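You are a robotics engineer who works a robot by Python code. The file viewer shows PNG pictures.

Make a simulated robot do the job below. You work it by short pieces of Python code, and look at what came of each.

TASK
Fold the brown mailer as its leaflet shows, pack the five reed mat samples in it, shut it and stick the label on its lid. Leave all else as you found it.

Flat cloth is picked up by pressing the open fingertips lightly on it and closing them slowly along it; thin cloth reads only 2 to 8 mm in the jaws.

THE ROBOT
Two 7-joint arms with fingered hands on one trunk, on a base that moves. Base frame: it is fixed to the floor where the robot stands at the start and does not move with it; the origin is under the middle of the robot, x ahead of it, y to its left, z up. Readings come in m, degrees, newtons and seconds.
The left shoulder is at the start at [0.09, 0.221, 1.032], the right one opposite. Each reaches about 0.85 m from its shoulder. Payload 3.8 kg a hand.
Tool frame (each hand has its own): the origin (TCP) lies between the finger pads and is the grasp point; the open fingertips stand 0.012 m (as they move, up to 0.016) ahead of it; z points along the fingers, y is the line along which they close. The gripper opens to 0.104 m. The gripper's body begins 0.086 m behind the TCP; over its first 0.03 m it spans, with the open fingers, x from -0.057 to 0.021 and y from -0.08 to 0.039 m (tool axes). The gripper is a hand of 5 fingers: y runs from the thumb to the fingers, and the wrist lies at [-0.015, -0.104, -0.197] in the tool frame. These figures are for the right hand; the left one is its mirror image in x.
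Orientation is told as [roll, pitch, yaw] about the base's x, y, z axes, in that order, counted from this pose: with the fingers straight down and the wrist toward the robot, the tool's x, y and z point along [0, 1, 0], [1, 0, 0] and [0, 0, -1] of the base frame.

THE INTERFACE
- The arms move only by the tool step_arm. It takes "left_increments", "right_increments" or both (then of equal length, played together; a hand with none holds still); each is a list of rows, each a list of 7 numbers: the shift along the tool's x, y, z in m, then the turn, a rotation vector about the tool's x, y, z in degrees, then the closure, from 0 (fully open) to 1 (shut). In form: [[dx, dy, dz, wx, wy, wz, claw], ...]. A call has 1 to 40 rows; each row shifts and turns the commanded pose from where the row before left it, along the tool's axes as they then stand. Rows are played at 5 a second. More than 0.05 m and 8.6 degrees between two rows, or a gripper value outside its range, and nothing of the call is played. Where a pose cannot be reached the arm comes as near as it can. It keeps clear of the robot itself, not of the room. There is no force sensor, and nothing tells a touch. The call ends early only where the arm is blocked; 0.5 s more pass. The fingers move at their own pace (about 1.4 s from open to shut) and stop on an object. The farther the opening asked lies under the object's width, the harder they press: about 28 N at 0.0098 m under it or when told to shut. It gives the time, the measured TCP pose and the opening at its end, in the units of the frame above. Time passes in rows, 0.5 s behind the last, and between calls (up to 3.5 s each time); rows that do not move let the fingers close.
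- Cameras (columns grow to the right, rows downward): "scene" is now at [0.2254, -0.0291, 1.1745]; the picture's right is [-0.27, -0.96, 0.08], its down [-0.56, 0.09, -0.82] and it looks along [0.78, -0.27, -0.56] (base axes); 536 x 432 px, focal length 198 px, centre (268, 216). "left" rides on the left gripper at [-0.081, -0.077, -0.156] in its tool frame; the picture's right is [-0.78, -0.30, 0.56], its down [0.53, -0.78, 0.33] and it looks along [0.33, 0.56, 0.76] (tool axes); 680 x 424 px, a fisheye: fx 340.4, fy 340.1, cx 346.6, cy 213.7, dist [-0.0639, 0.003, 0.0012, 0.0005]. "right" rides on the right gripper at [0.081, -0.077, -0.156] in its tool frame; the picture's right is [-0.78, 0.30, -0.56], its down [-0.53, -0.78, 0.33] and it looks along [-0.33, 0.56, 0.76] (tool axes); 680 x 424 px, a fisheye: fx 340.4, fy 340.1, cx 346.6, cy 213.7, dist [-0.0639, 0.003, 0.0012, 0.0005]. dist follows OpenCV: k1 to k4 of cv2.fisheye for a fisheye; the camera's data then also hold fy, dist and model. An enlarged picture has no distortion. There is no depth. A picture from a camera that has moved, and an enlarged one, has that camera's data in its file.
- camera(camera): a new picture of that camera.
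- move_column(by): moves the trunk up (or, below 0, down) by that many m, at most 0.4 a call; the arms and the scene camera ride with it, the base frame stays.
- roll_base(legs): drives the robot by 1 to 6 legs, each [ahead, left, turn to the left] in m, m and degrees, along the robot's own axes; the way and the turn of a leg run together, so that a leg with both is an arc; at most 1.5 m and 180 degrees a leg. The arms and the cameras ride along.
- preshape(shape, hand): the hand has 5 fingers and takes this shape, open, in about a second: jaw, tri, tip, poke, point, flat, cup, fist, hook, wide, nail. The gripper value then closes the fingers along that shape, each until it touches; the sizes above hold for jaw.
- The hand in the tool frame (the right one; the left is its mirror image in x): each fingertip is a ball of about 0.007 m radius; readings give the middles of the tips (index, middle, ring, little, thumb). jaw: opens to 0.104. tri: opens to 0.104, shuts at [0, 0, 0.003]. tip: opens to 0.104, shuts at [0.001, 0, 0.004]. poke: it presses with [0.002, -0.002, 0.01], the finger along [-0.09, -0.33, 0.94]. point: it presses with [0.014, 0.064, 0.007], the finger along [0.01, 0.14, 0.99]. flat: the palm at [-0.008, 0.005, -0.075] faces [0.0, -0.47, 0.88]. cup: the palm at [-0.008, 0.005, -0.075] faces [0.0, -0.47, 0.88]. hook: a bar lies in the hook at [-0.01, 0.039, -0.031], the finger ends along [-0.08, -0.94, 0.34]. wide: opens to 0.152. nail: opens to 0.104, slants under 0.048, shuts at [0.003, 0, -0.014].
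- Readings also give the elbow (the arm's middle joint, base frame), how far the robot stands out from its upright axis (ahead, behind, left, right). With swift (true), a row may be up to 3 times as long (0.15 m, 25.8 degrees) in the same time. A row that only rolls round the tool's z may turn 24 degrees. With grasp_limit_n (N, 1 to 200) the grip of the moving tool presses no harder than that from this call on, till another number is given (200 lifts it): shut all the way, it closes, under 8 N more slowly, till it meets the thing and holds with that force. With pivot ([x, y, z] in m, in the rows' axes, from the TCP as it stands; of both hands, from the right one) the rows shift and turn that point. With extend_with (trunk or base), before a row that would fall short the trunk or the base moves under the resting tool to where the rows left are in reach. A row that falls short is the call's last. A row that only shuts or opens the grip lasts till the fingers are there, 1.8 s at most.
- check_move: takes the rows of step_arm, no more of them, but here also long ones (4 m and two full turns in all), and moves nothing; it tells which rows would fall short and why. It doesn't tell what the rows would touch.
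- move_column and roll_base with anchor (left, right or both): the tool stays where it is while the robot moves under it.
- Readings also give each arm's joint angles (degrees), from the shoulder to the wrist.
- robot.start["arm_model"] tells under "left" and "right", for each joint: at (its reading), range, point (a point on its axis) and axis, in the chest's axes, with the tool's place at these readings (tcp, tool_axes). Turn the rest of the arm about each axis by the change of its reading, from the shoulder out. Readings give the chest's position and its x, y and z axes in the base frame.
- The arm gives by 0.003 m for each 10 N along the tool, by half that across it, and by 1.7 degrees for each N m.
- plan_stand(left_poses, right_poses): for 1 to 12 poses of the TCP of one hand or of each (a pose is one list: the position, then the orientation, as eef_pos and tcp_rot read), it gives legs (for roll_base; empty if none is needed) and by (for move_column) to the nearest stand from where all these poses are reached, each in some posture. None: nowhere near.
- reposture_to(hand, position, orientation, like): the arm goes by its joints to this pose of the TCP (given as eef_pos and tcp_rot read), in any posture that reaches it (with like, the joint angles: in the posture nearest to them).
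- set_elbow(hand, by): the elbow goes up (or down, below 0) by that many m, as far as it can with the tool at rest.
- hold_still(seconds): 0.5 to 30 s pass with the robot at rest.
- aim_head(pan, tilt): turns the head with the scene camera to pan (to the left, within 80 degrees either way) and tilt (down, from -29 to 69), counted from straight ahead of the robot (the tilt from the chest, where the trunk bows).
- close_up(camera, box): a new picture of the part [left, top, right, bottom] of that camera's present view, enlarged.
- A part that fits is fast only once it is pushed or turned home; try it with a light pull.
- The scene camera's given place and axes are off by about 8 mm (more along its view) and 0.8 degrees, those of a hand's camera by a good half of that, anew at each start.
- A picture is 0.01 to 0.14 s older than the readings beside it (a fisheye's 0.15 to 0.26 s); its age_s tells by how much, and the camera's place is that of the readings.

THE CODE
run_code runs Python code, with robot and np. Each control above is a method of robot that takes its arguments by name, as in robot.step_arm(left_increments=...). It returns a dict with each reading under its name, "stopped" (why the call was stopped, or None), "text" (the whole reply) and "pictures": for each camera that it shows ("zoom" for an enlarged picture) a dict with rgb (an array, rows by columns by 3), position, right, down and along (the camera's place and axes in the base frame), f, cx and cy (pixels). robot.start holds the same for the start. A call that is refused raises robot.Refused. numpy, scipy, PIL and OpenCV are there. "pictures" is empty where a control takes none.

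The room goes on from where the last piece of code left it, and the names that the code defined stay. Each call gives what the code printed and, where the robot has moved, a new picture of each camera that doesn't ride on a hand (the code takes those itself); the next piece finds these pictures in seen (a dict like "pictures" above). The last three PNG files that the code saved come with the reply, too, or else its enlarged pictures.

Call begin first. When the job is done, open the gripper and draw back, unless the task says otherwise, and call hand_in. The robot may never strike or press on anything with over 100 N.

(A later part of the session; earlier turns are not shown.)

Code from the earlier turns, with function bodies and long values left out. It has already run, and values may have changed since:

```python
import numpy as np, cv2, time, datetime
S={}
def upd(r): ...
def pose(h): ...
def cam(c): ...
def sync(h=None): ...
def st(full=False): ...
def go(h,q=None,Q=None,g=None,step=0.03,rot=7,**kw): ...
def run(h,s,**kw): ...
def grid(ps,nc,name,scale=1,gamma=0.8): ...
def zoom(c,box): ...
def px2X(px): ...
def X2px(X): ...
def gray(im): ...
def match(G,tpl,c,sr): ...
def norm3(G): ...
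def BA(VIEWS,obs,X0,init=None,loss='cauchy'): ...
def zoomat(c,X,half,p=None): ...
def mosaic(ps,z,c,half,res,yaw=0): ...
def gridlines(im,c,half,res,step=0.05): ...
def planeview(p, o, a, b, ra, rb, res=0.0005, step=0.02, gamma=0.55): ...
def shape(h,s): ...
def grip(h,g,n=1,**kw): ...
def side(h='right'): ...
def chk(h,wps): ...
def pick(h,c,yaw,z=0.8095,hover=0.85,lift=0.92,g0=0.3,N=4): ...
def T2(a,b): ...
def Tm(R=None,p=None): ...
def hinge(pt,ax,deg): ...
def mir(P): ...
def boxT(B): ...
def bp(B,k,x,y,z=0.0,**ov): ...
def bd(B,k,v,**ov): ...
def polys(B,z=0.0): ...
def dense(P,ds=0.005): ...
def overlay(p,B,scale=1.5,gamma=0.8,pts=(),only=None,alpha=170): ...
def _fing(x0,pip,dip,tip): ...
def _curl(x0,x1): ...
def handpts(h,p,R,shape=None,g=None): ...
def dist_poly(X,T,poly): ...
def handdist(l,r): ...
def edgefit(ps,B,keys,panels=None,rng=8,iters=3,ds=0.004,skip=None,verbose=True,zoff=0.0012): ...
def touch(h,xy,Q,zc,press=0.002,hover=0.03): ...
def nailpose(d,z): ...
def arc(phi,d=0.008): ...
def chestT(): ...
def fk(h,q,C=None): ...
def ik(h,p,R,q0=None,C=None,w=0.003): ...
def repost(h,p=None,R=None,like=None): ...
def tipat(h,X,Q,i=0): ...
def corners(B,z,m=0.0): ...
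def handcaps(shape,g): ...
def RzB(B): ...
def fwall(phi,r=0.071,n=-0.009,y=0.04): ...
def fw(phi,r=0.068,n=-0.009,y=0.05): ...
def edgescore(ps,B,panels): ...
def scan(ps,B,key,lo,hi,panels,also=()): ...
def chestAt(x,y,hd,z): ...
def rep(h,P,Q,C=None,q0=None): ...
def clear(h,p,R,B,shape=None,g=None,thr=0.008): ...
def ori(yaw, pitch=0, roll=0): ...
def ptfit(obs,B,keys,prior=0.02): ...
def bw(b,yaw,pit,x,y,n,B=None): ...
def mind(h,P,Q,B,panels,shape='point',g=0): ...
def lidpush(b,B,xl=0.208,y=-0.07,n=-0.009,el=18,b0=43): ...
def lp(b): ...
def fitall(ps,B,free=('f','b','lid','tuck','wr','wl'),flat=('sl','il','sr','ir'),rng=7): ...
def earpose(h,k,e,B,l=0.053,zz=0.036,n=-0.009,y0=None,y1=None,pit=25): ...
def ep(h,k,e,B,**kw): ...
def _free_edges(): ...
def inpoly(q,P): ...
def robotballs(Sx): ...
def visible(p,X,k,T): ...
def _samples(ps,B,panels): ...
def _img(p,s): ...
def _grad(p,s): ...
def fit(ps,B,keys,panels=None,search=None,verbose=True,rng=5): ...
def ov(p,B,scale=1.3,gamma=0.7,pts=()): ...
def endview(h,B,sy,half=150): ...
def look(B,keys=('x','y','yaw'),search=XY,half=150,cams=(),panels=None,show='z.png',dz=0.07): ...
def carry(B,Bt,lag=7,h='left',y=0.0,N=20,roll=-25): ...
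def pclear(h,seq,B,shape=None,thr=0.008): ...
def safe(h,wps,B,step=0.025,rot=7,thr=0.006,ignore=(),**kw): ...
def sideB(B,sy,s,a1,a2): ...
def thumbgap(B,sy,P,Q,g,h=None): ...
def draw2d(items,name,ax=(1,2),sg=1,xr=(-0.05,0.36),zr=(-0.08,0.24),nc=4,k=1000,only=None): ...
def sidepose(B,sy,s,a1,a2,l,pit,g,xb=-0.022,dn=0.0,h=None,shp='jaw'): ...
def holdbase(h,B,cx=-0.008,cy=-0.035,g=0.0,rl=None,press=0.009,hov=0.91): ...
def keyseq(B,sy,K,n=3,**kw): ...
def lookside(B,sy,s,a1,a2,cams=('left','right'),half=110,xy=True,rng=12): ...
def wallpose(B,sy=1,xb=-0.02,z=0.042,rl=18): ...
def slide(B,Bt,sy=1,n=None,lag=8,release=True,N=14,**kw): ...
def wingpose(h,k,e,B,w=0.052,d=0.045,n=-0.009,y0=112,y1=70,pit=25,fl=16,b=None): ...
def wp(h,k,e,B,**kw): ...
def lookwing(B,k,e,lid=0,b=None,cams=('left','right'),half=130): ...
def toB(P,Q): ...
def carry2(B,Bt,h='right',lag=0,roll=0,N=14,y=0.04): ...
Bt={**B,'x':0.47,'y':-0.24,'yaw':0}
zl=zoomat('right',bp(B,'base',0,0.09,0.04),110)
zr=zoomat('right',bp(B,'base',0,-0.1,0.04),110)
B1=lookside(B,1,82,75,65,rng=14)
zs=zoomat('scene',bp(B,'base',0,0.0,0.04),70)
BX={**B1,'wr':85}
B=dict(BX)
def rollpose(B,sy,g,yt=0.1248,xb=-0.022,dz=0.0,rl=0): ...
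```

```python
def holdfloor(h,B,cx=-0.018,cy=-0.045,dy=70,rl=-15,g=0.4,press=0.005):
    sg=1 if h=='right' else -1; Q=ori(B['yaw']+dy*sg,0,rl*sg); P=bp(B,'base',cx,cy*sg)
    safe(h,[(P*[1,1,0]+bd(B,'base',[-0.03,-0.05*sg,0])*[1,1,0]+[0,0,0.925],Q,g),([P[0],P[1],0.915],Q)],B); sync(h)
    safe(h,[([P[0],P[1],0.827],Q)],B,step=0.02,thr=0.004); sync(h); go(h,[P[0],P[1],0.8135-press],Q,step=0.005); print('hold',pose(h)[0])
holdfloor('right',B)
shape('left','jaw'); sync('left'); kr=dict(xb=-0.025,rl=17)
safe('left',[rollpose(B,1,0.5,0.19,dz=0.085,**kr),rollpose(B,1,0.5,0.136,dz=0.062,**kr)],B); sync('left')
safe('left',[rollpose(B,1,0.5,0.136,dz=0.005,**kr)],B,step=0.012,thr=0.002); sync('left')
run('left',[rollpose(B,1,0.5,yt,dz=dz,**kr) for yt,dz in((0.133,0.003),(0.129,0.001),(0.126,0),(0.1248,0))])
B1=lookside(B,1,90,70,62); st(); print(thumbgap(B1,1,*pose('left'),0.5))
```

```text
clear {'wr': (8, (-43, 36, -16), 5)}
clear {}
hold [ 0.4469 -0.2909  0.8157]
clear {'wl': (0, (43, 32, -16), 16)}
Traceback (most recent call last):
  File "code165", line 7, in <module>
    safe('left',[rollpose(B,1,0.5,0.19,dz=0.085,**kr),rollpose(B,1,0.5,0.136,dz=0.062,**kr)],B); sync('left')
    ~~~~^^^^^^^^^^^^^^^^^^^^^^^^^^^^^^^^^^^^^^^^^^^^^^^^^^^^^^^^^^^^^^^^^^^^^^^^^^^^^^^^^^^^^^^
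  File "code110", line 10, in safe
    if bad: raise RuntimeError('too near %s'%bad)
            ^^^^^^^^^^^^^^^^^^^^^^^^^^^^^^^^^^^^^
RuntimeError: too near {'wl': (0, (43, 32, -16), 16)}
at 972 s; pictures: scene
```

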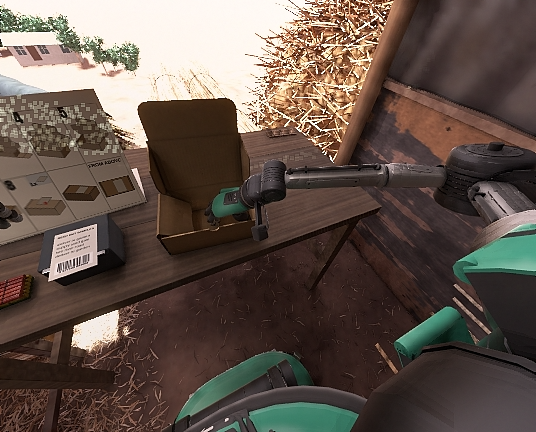

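```python
safe('left',[rollpose(B,1,0.5,0.20,xb=-0.05,dz=0.085,rl=17),rollpose(B,1,0.5,0.136,xb=-0.045,dz=0.064,rl=17),rollpose(B,1,0.5,0.136,dz=0.062,**kr)],B); sync('left')
safe('left',[rollpose(B,1,0.5,0.136,dz=0.005,**kr)],B,step=0.012,thr=0.002); sync('left')
run('left',[rollpose(B,1,0.5,yt,dz=dz,**kr) for yt,dz in((0.133,0.003),(0.129,0.001),(0.126,0),(0.1248,0))])
B1=lookside(B,1,90,70,62); st(); print(thumbgap(B1,1,*pose('left'),0.5))
```

```text
clear {}
clear {'wl': (7, (44, 28, -80), 5), 'sl': (6, (0, -34, 3), 2), 'tl': (6, (0, -34, 3), 2), 'efl': (9, (0, -34, 3), 3), 'il': (4, (-6, 32, 4), 5)}
fit {'sl': 87.1, 'tl': 67.0, 'il': 65.0} inl 0.95 124
{'x': 0.471, 'y': -0.2496, 'yaw': -6.4, 'f': 85.9, 'b': 85.7}
left: p=[ 0.4541 -0.1532  0.8596] rpy=[  17.8  -14.5 -100.8] w=0.0531 jaw elb=[0.217 0.244 1.049] q=[77.4, 48.3, -80.3, 101.5, 112.2, -42.6, -70.3] err=[0.2 0.5 0.3]mm 0.6deg
right: p=[ 0.4475 -0.2884  0.8163] rpy=[-15.4  -0.9  63.1] w=0.0582 jaw elb=[ 0.183 -0.631  1.084] q=[86.2, 58.6, -96.0, 117.1, 59.5, -39.7, 0.9] err=[-0.6  3.7  7.8]mm 1.0deg
base [-0.0454 -0.1742 -0.3   ] chest [-0.0282 -0.1746  1.1336] t 981.9
(np.float64(-8.312619886387089e-05), np.float64(0.046896788388611554))
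at 982 s; pictures: scene, z.png
```

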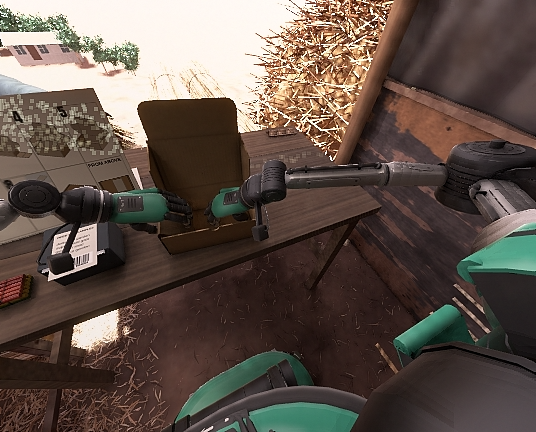

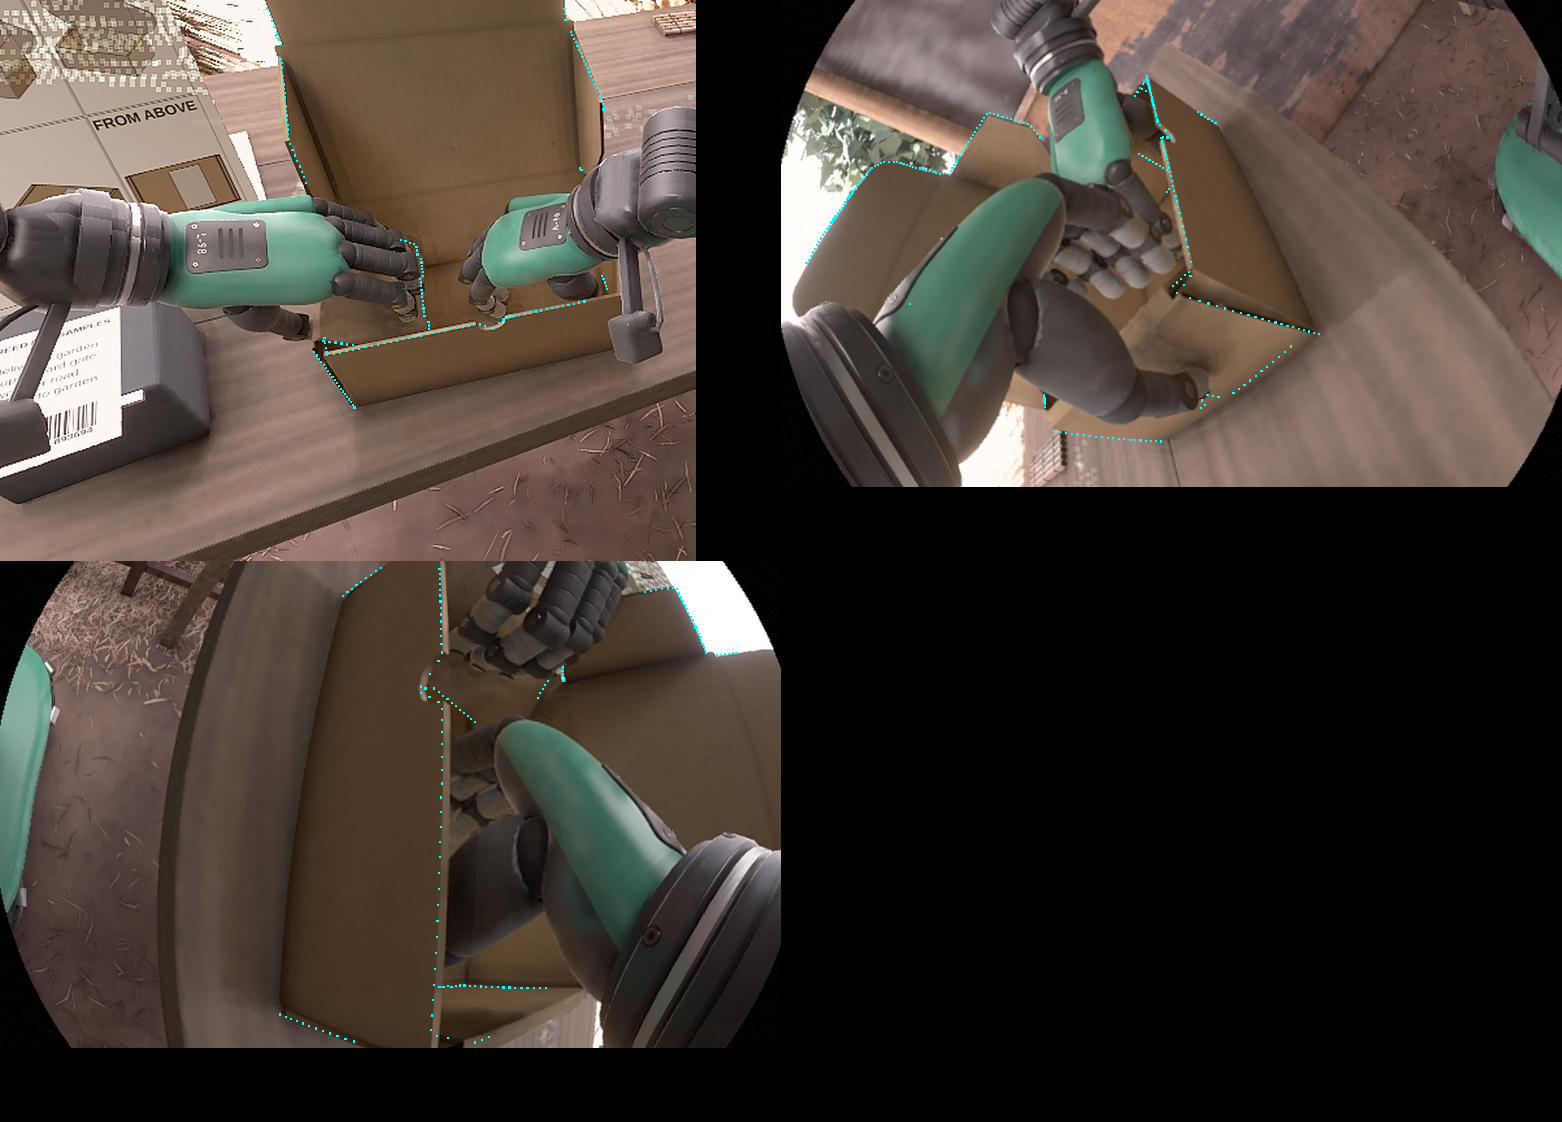

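```python
B={**B,**{k:B1[k] for k in('x','y','yaw')}}
sq=[]
for g,dz in zip((0.535,0.57,0.605,0.64,0.675,0.71,0.755,0.79,0.825,0.86,0.895,0.93),(-0.001,-0.002,-0.004,-0.006,-0.008,-0.009,-0.009,-0.008,-0.0065,-0.005,-0.004,-0.004)): sq+= [rollpose(B,1,g,0.124,dz=dz,**kr)]*2
run('left',sq,grasp_limit_n=25); upd(robot.hold_still(seconds=1.0))
print(S['left_grip_width'],np.round(np.array(S['left_fingertips'])*1000).tolist())
za=zoomat('right',bp(B,'base',0.02,0.11,0.02),70); sa=zoomat('scene',bp(B,'base',0,0.1,0.04),45); la=zoomat('left',bp(B,'base',-0.06,0.11,0.06),70)
grid([za,la,sa],2,'z2.png',1.1,0.55); st()
```

```text
0.0103 [[-6.0, 10.0, 4.0], [11.0, 10.0, 3.0], [28.0, 12.0, -0.0], [43.0, 12.0, -12.0], [1.0, -9.0, 2.0]]
left: p=[ 0.4557 -0.1366  0.8339] rpy=[ 17.2  -0.1 -96.1] w=0.0103 jaw elb=[0.235 0.238 1.075] q=[86.6, 46.2, -90.7, 104.3, 93.2, -44.3, -49.7] err=[-2.  -1.2  2.5]mm 0.4deg
right: p=[ 0.4479 -0.2899  0.8159] rpy=[-15.5  -1.1  63.1] w=0.0589 jaw elb=[ 0.182 -0.633  1.082] q=[86.4, 59.0, -95.8, 117.3, 59.7, -39.7, 0.8] err=[-0.1  2.2  7.4]mm 1.2deg
base [-0.0454 -0.1743 -0.3   ] chest [-0.0268 -0.1746  1.1319] t 988.3
at 988 s; pictures: scene, z2.png
```

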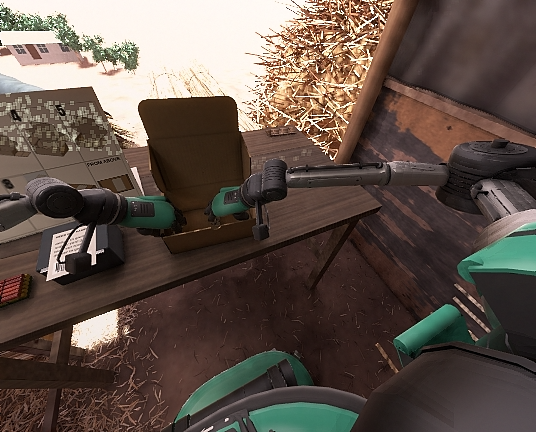

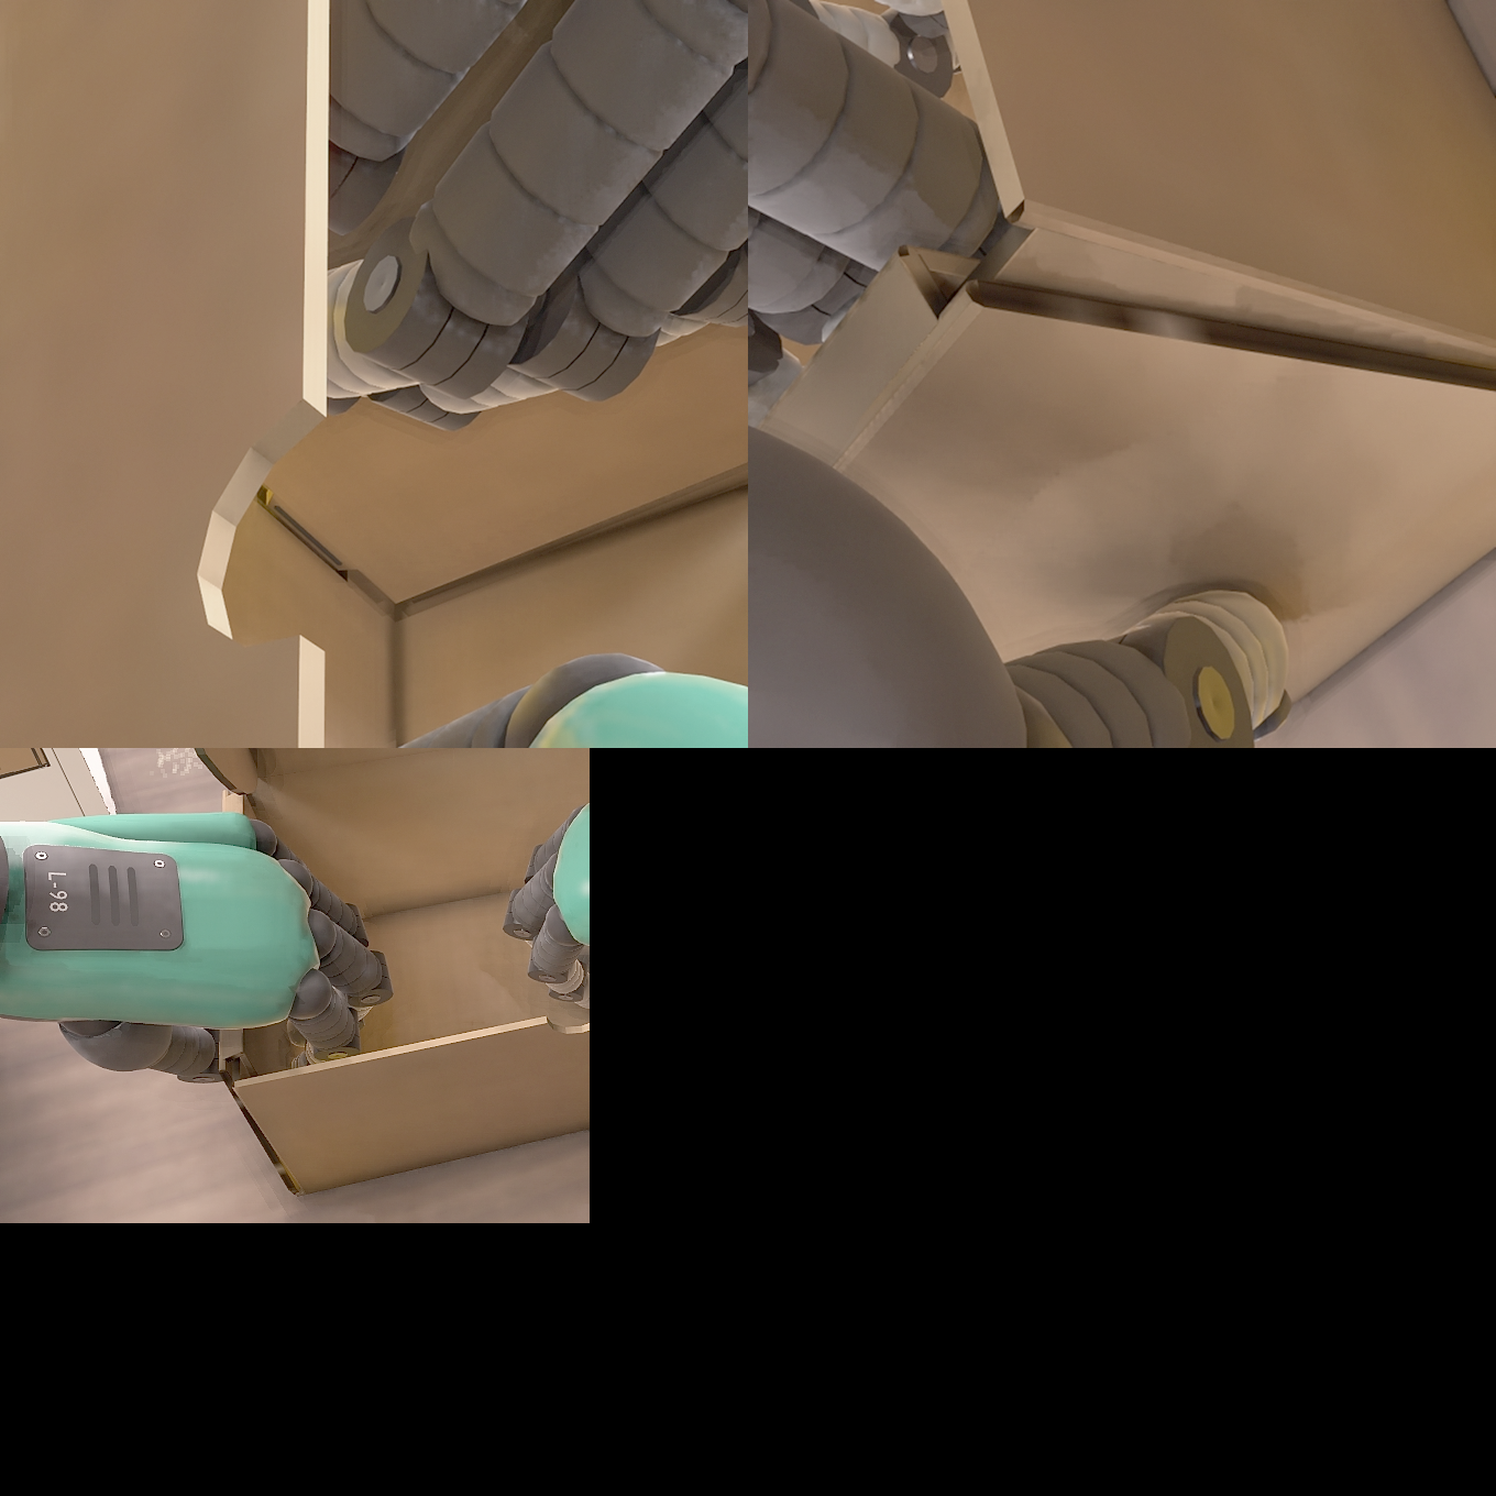

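```python
run('left',[rollpose(B,1,0.93,0.124,dz=dz,**kr) for dz in(-0.005,-0.006,-0.007,-0.008,-0.008)])
za=zoomat('right',bp(B,'base',0.035,0.11,0.005),30)
run('left',[rollpose(B,1,g,0.1255,dz=-0.008,**kr) for g in (0.86,0.86,0.82,0.82,0.78,0.78,0.74,0.74)]); upd(robot.hold_still(seconds=0.5))
zb=zoomat('right',bp(B,'base',0.035,0.11,0.005),30); sa=zoomat('scene',bp(B,'base',0,0.1,0.04),45)
grid([za,zb,sa],2,'z2.png',1.1,0.55); st()
```

```text
left: p=[ 0.4534 -0.1431  0.8321] rpy=[ 17.1  -1.8 -96.8] w=0.0271 jaw elb=[0.232 0.235 1.073] q=[86.0, 45.8, -90.8, 103.5, 95.5, -42.8, -51.9] err=[-3.3 -0.4 -0.3]mm 0.2deg
right: p=[ 0.4479 -0.2899  0.8159] rpy=[-15.4  -1.2  63.1] w=0.059 jaw elb=[ 0.181 -0.633  1.083] q=[86.3, 58.9, -95.9, 117.2, 59.6, -39.5, 0.8] err=[-0.1  2.2  7.4]mm 1.3deg
base [-0.0454 -0.1743 -0.3   ] chest [-0.0274 -0.1755  1.1317] t 992.2
at 992 s; pictures: scene, z2.png
```

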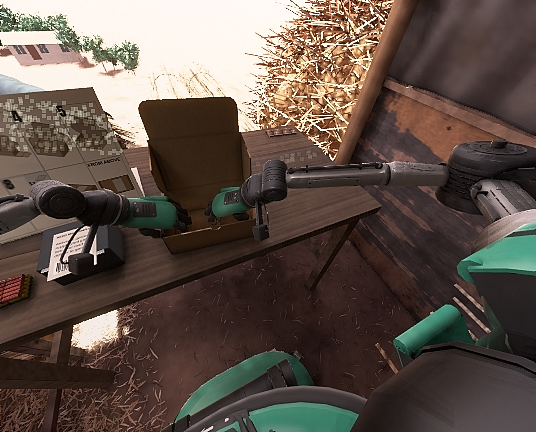

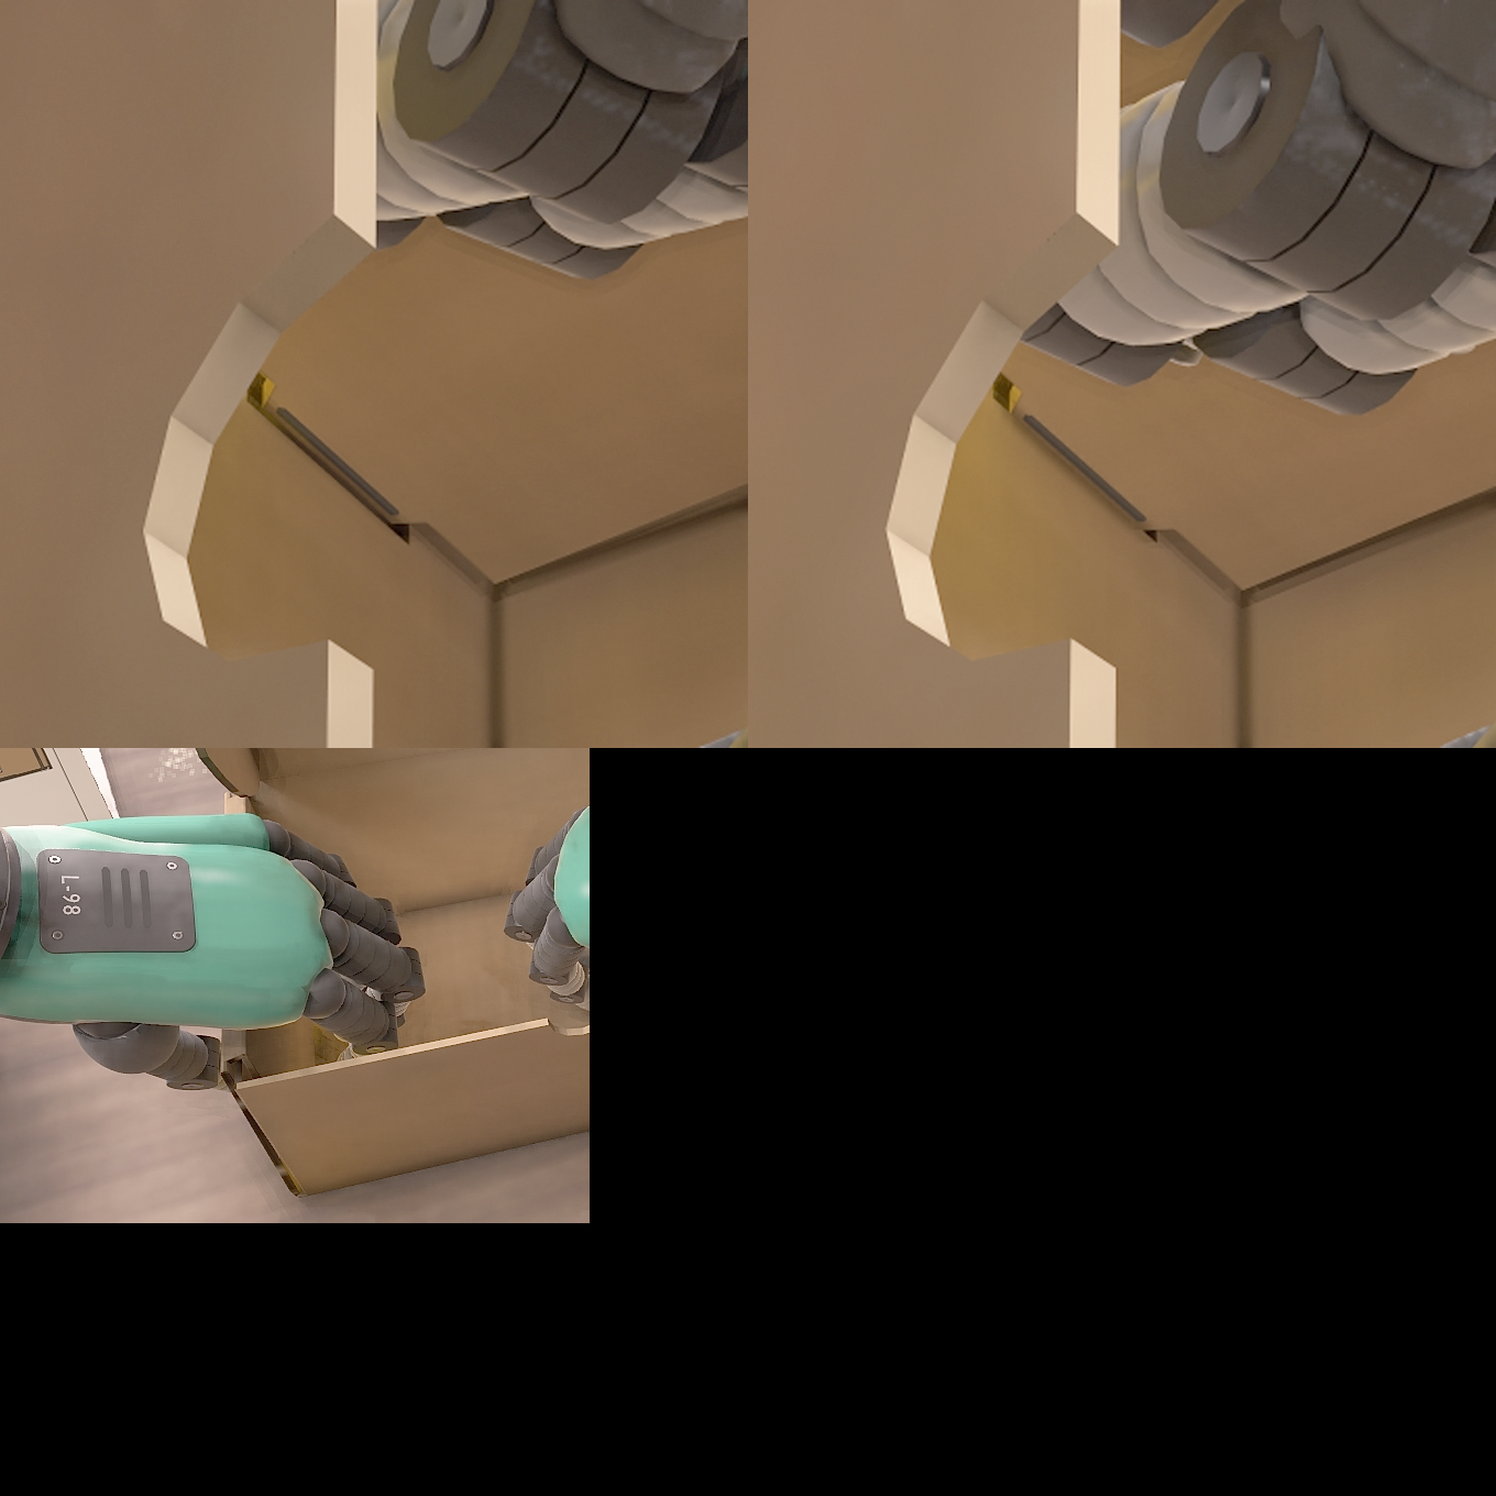

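```python
Q=ori(B['yaw']-90,0,17); Pc=bp(B,'base',-0.025,0.113,0.026)
go('left',Pc,Q,0.6,step=0.003); go('left',Pc+[0,0,0.085]+bd(B,'base',[-0.008,0,0]),Q,step=0.02); sync('left')
z0=zoomat('right',bp(B,'base',0.035,0.11,0.005),30)
it=np.array([-0.006,0.028,0.004]); X=lambda dz:bp(B,'base',-0.034,0.1108,0.0833+0.007+dz)-Q@it
print(clear('left',X(0.0),Q,{**B,'sl':91,'tl':90,'il':89},'jaw',0.6,0.02))
go('left',X(0.008),Q,step=0.01); sync('left'); go('left',X(0.004),Q); print(pose('left')[0]-X(0.004)); go('left',X(-0.006),Q,step=0.002); print(pose('left')[0]-X(0),np.round(np.array(S['left_fingertips'][0])*1000))
z1=zoomat('right',bp(B,'base',0.035,0.11,0.005),30); l1=zoomat('left',bp(B,'base',-0.05,0.11,0.08),50)
go('left',X(0.012),Q,step=0.004)
z2=zoomat('right',bp(B,'base',0.035,0.11,0.005),30)
cr=lambda z:np.asarray(z['rgb'])[250:600,150:500]
grid([cv2.resize(cr(z),None,fx=1.6,fy=1.6,interpolation=cv2.INTER_CUBIC) for z in(z0,z1,z2)]+[l1],3,'z2.png',1,0.55)
```

```text
{'wl': (2, (44, 32, -41)), 'efl': (3, (-6, 27, 4)), 'sl': (1, (-6, 27, 4)), 'tl': (0, (-6, 27, 4)), 'il': (1, (-6, 27, 4))}
[ 0.0023 -0.0007  0.0007]
[ 0.0013 -0.0008  0.0038] [-5. 26.  3.]
at 999 s; pictures: scene
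```

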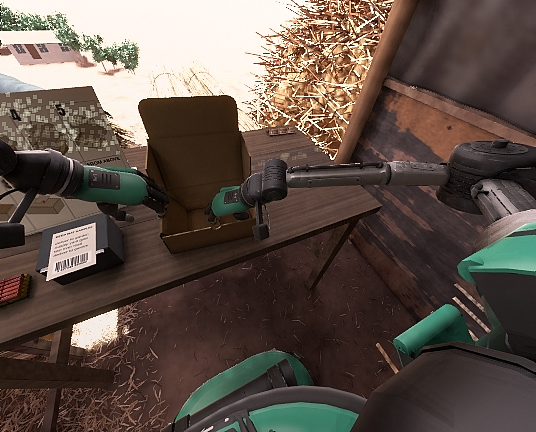

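View /workdir/runs/start0/z2.png

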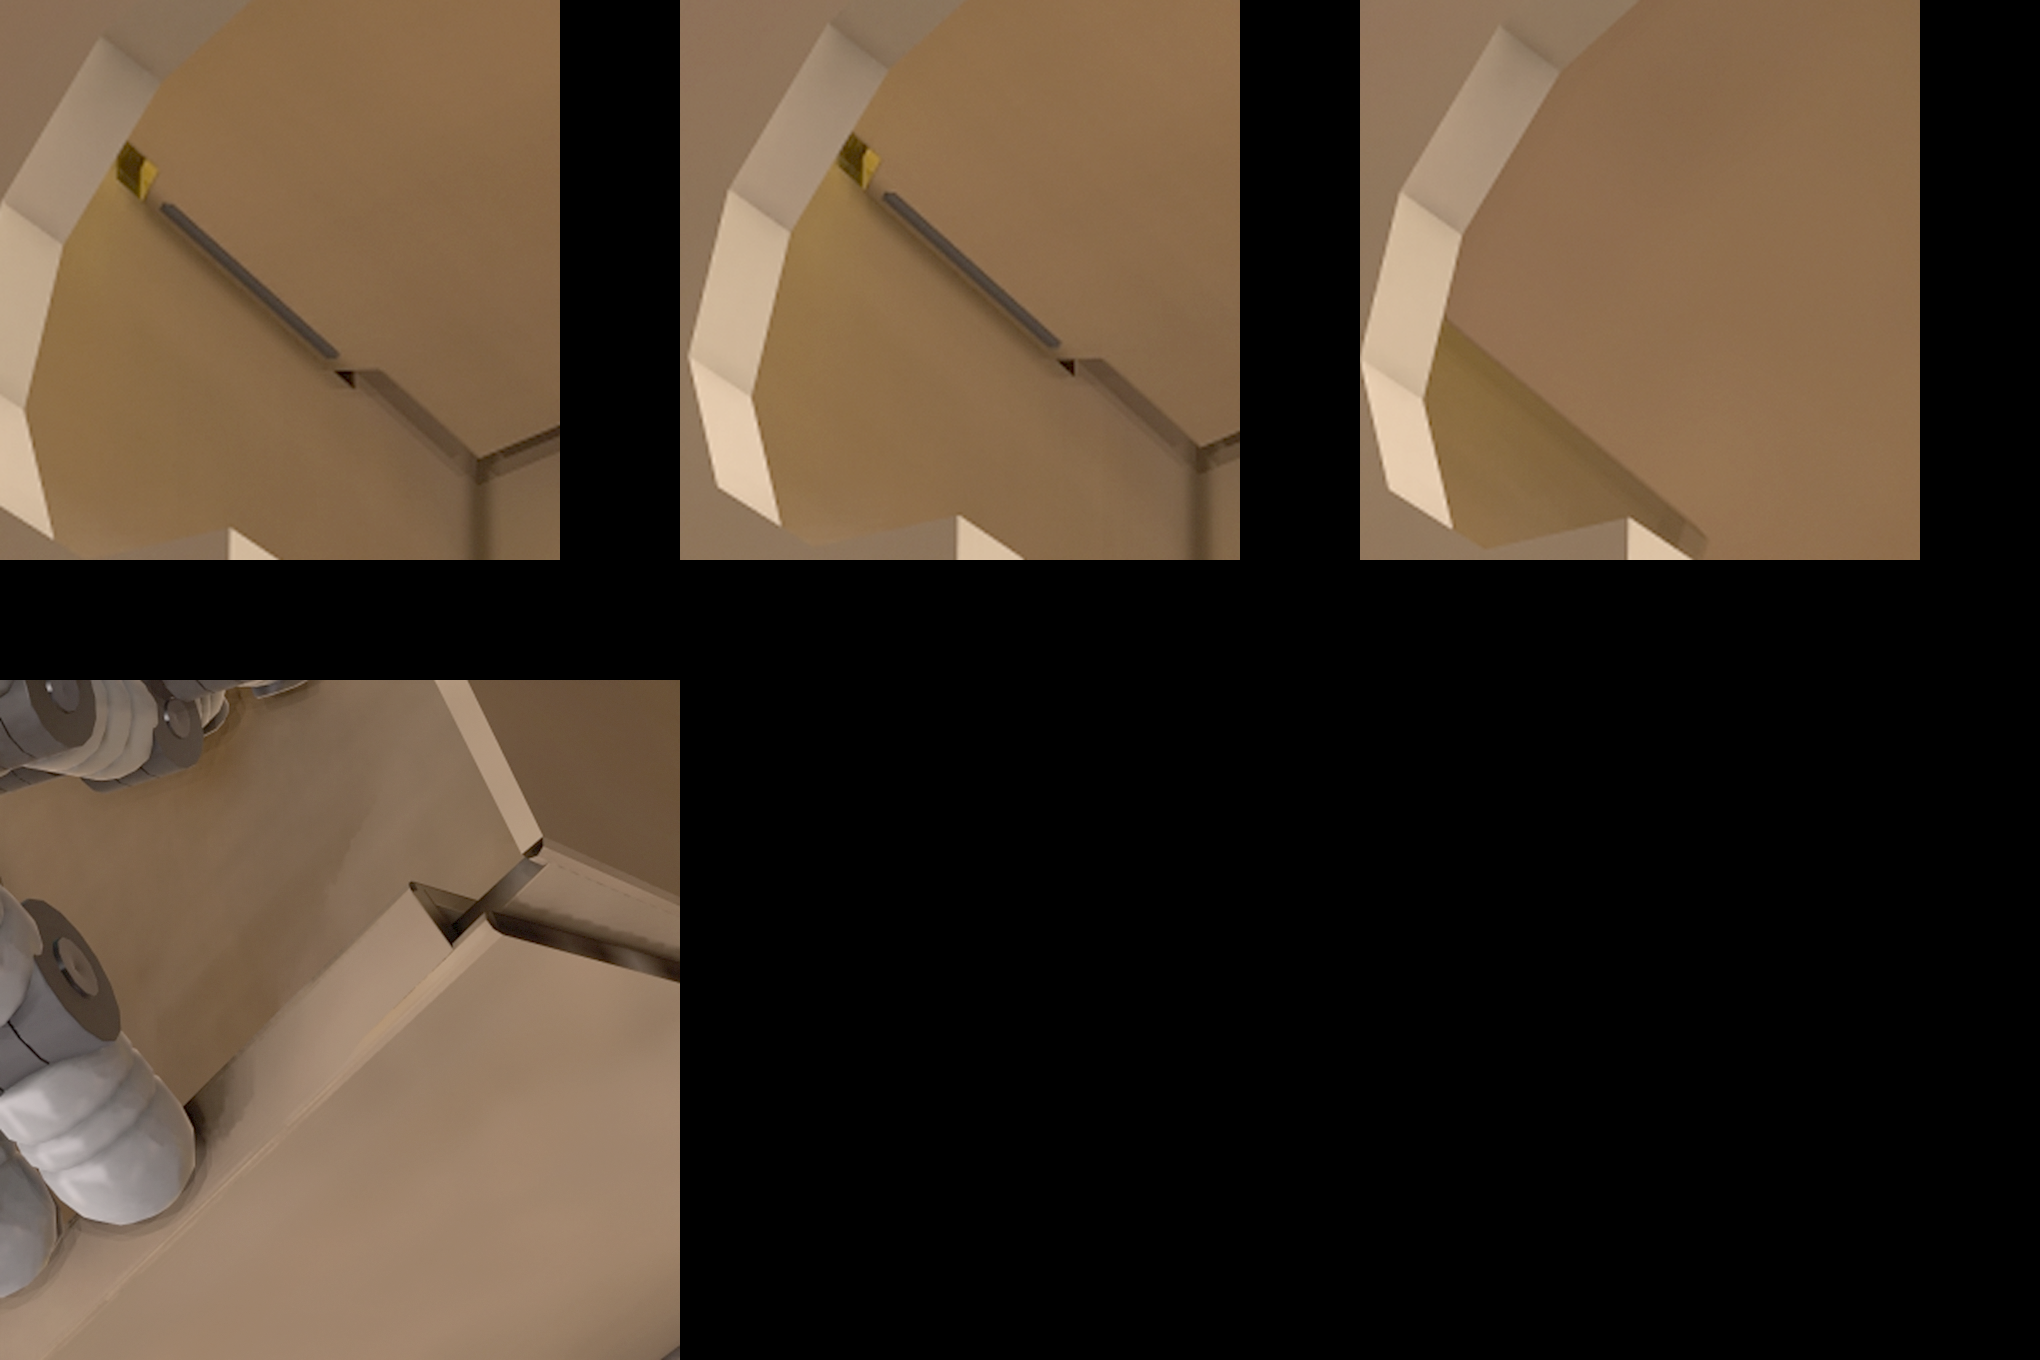

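```python
safe('left',[(pose('left')[0]+bd(B,'base',[-0.03,0.03,0.02]),None)],B,thr=0.002)
sync('right'); go('right',pose('right')[0]+[0,0,0.012],step=0.004); go('right',pose('right')[0]+[0,0,0.095],step=0.025)
B1=lookside(B,1,86,68,64,rng=12); BX=dict(B1); B=dict(BX)
a=zoomat('right',bp(B,'il',0.036,0.287),30); b=zoomat('right',bp(B,'il',-0.036,0.287),30)
c=zoomat('left',bp(B,'base',0.036,-0.108,0.002),30); d=zoomat('left',bp(B,'base',-0.036,-0.108,0.002),30)
grid([a,b,c,d],2,'z2.png',1.1,0.55); print(a['f'],np.linalg.norm(a['position']-bp(B,'il',0.036,0.287)))
```

```text
clear {}
fit {'sl': 91.5, 'tl': 74.5, 'il': 65.0} inl 0.91 138
{'x': 0.47, 'y': -0.2495, 'yaw': -6.5, 'f': 85.5, 'b': 84.7}
2536.7 0.3123579348118696
at 1002 s; pictures: scene, z.png, z2.png
```

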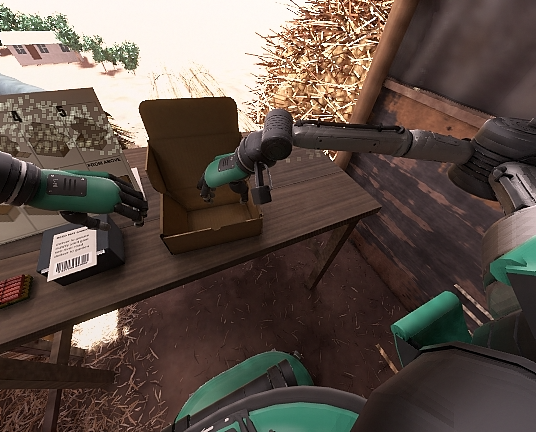

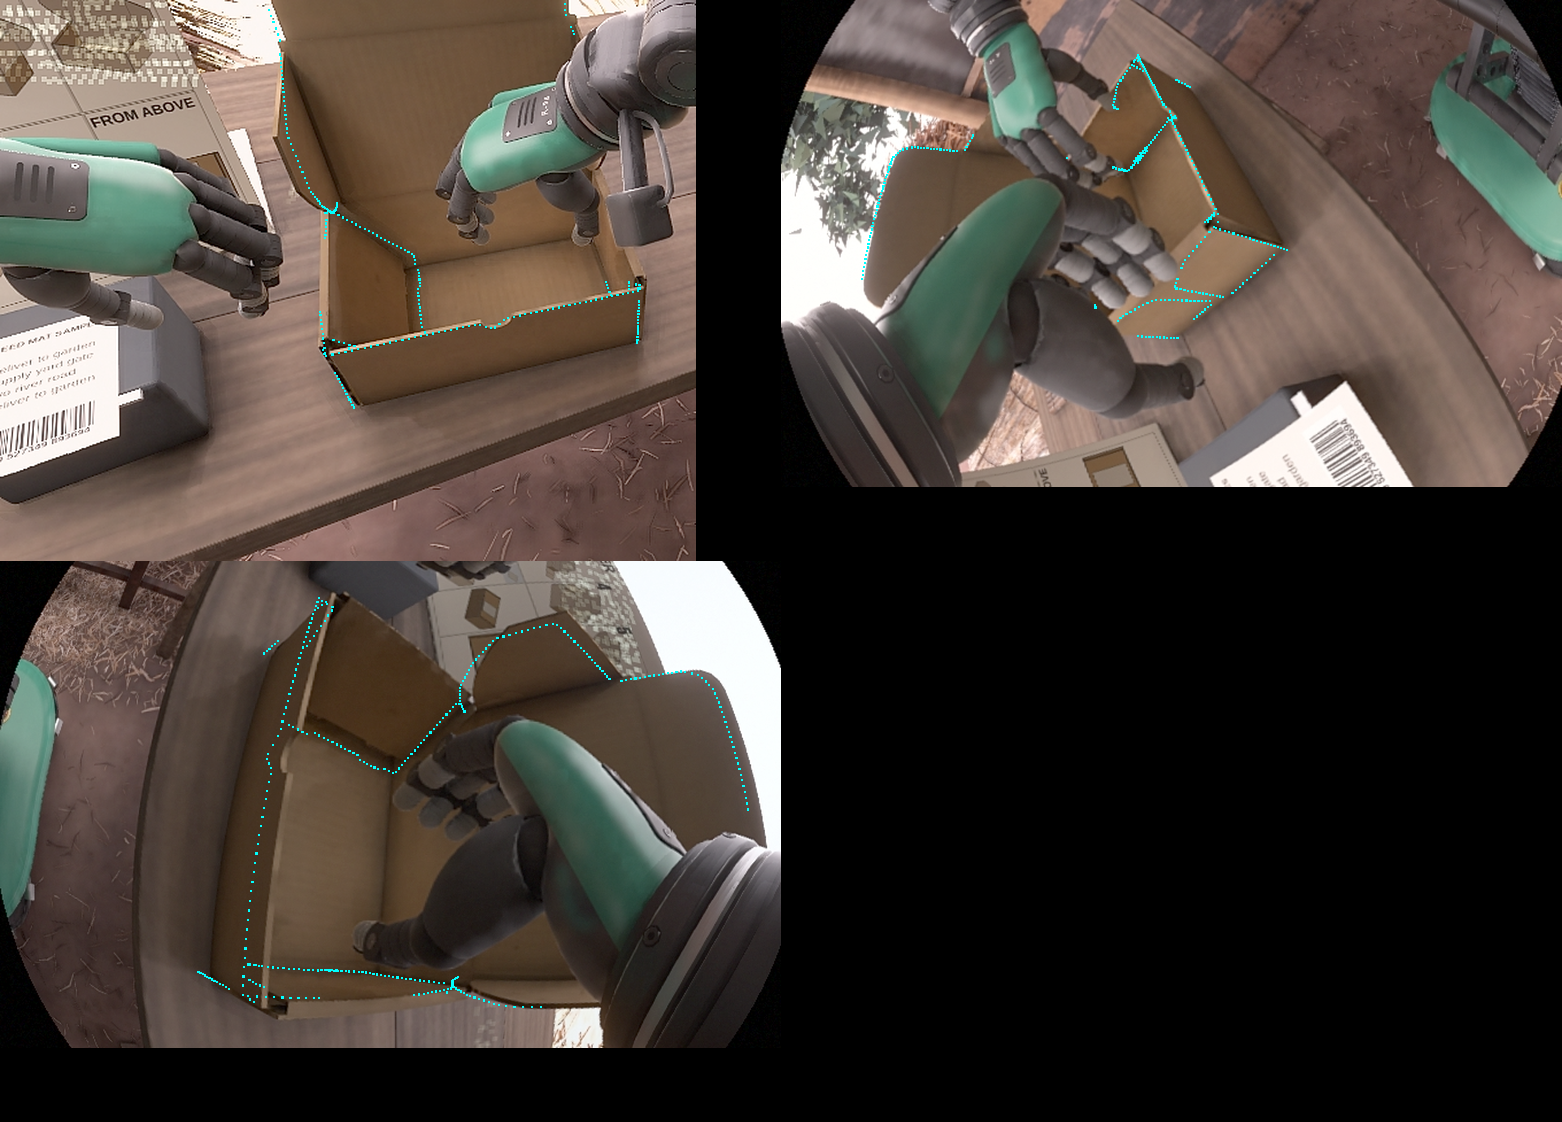

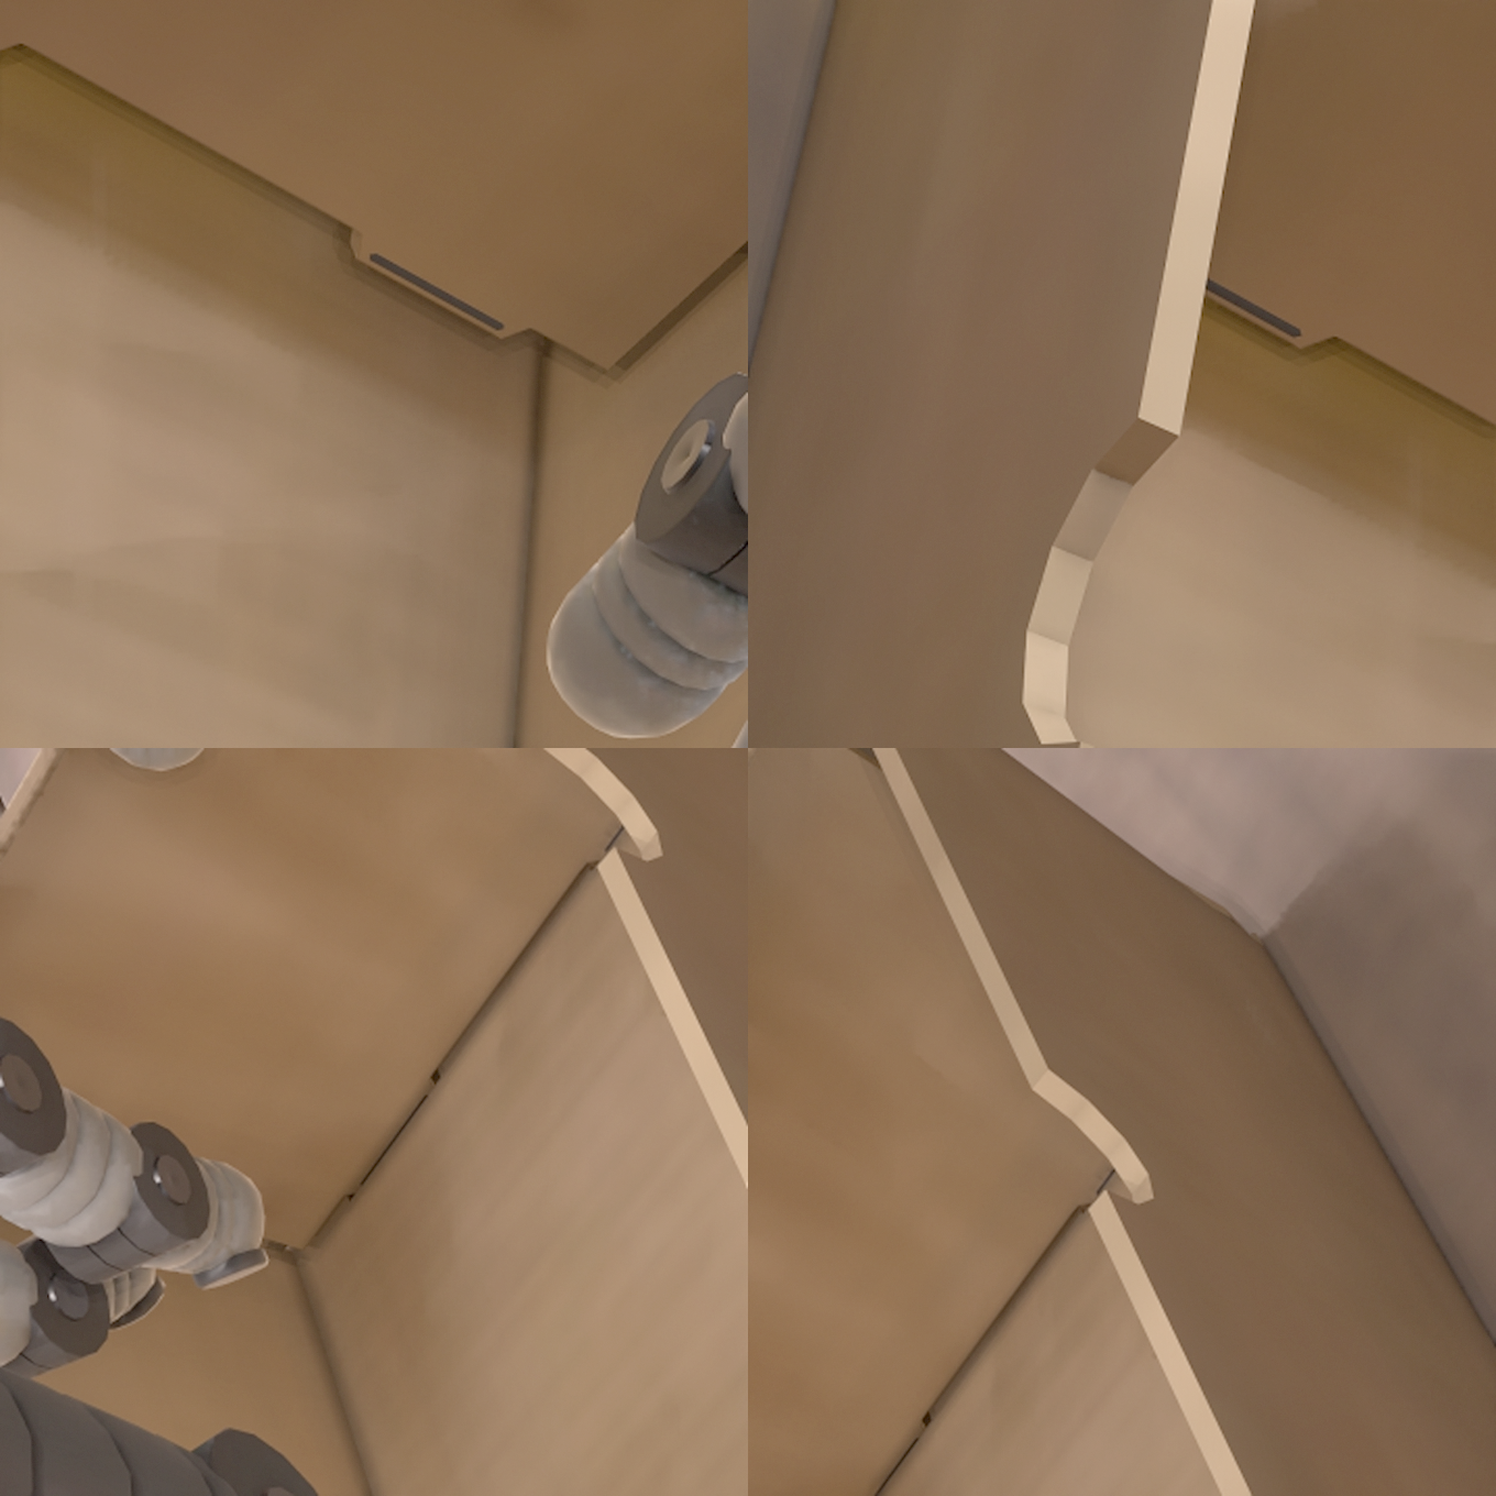

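```python
B=look(B,keys=('x','y','yaw','f','b','lid','wl','wr','sl','tl','il'),search={'x':(-0.01,0.01),'y':(-0.01,0.01),'yaw':(-4,4),'wl':(-15,5)},half=130,cams=('left','right'),dz=0.08,show=None)
B=fit([zoomat('scene',bp(B,'base',0,0,0.06),100),cam('left'),cam('right')],B,('sl','tl','il','wl'),('sl','tl','il','wl'),{'sl':(-8,4),'tl':(-10,25)})
Q=ori(B['yaw']+70,0,-15); P=bp(B,'base',-0.018,-0.045); sync('right')
safe('right',[([P[0],P[1],0.88],Q),([P[0],P[1],0.827],Q)],B,step=0.02,thr=0.004); sync('right'); go('right',[P[0],P[1],0.8085],Q,step=0.005); print('hold',pose('right')[0])
B=look(B,half=130,cams=('left','right'),dz=0.08,search=None); BX=dict(B)
```

```text
fit {'x': 0.4702, 'y': -0.2508, 'yaw': -6.5, 'f': 85.3, 'b': 87.3, 'lid': -6.5, 'wl': 85.5, 'wr': 87.8, 'sl': 90.7, 'tl': 78.2, 'il': 62.8} inl 0.9 704
fit {'sl': 90.7, 'tl': 81.2, 'il': 61.3, 'wl': 85.5} inl 0.89 222
clear {}
hold [ 0.4484 -0.2911  0.8162]
fit {'x': 0.4709, 'y': -0.2519, 'yaw': -6.5} inl 0.92 596
at 1005 s; pictures: scene, z.png
```

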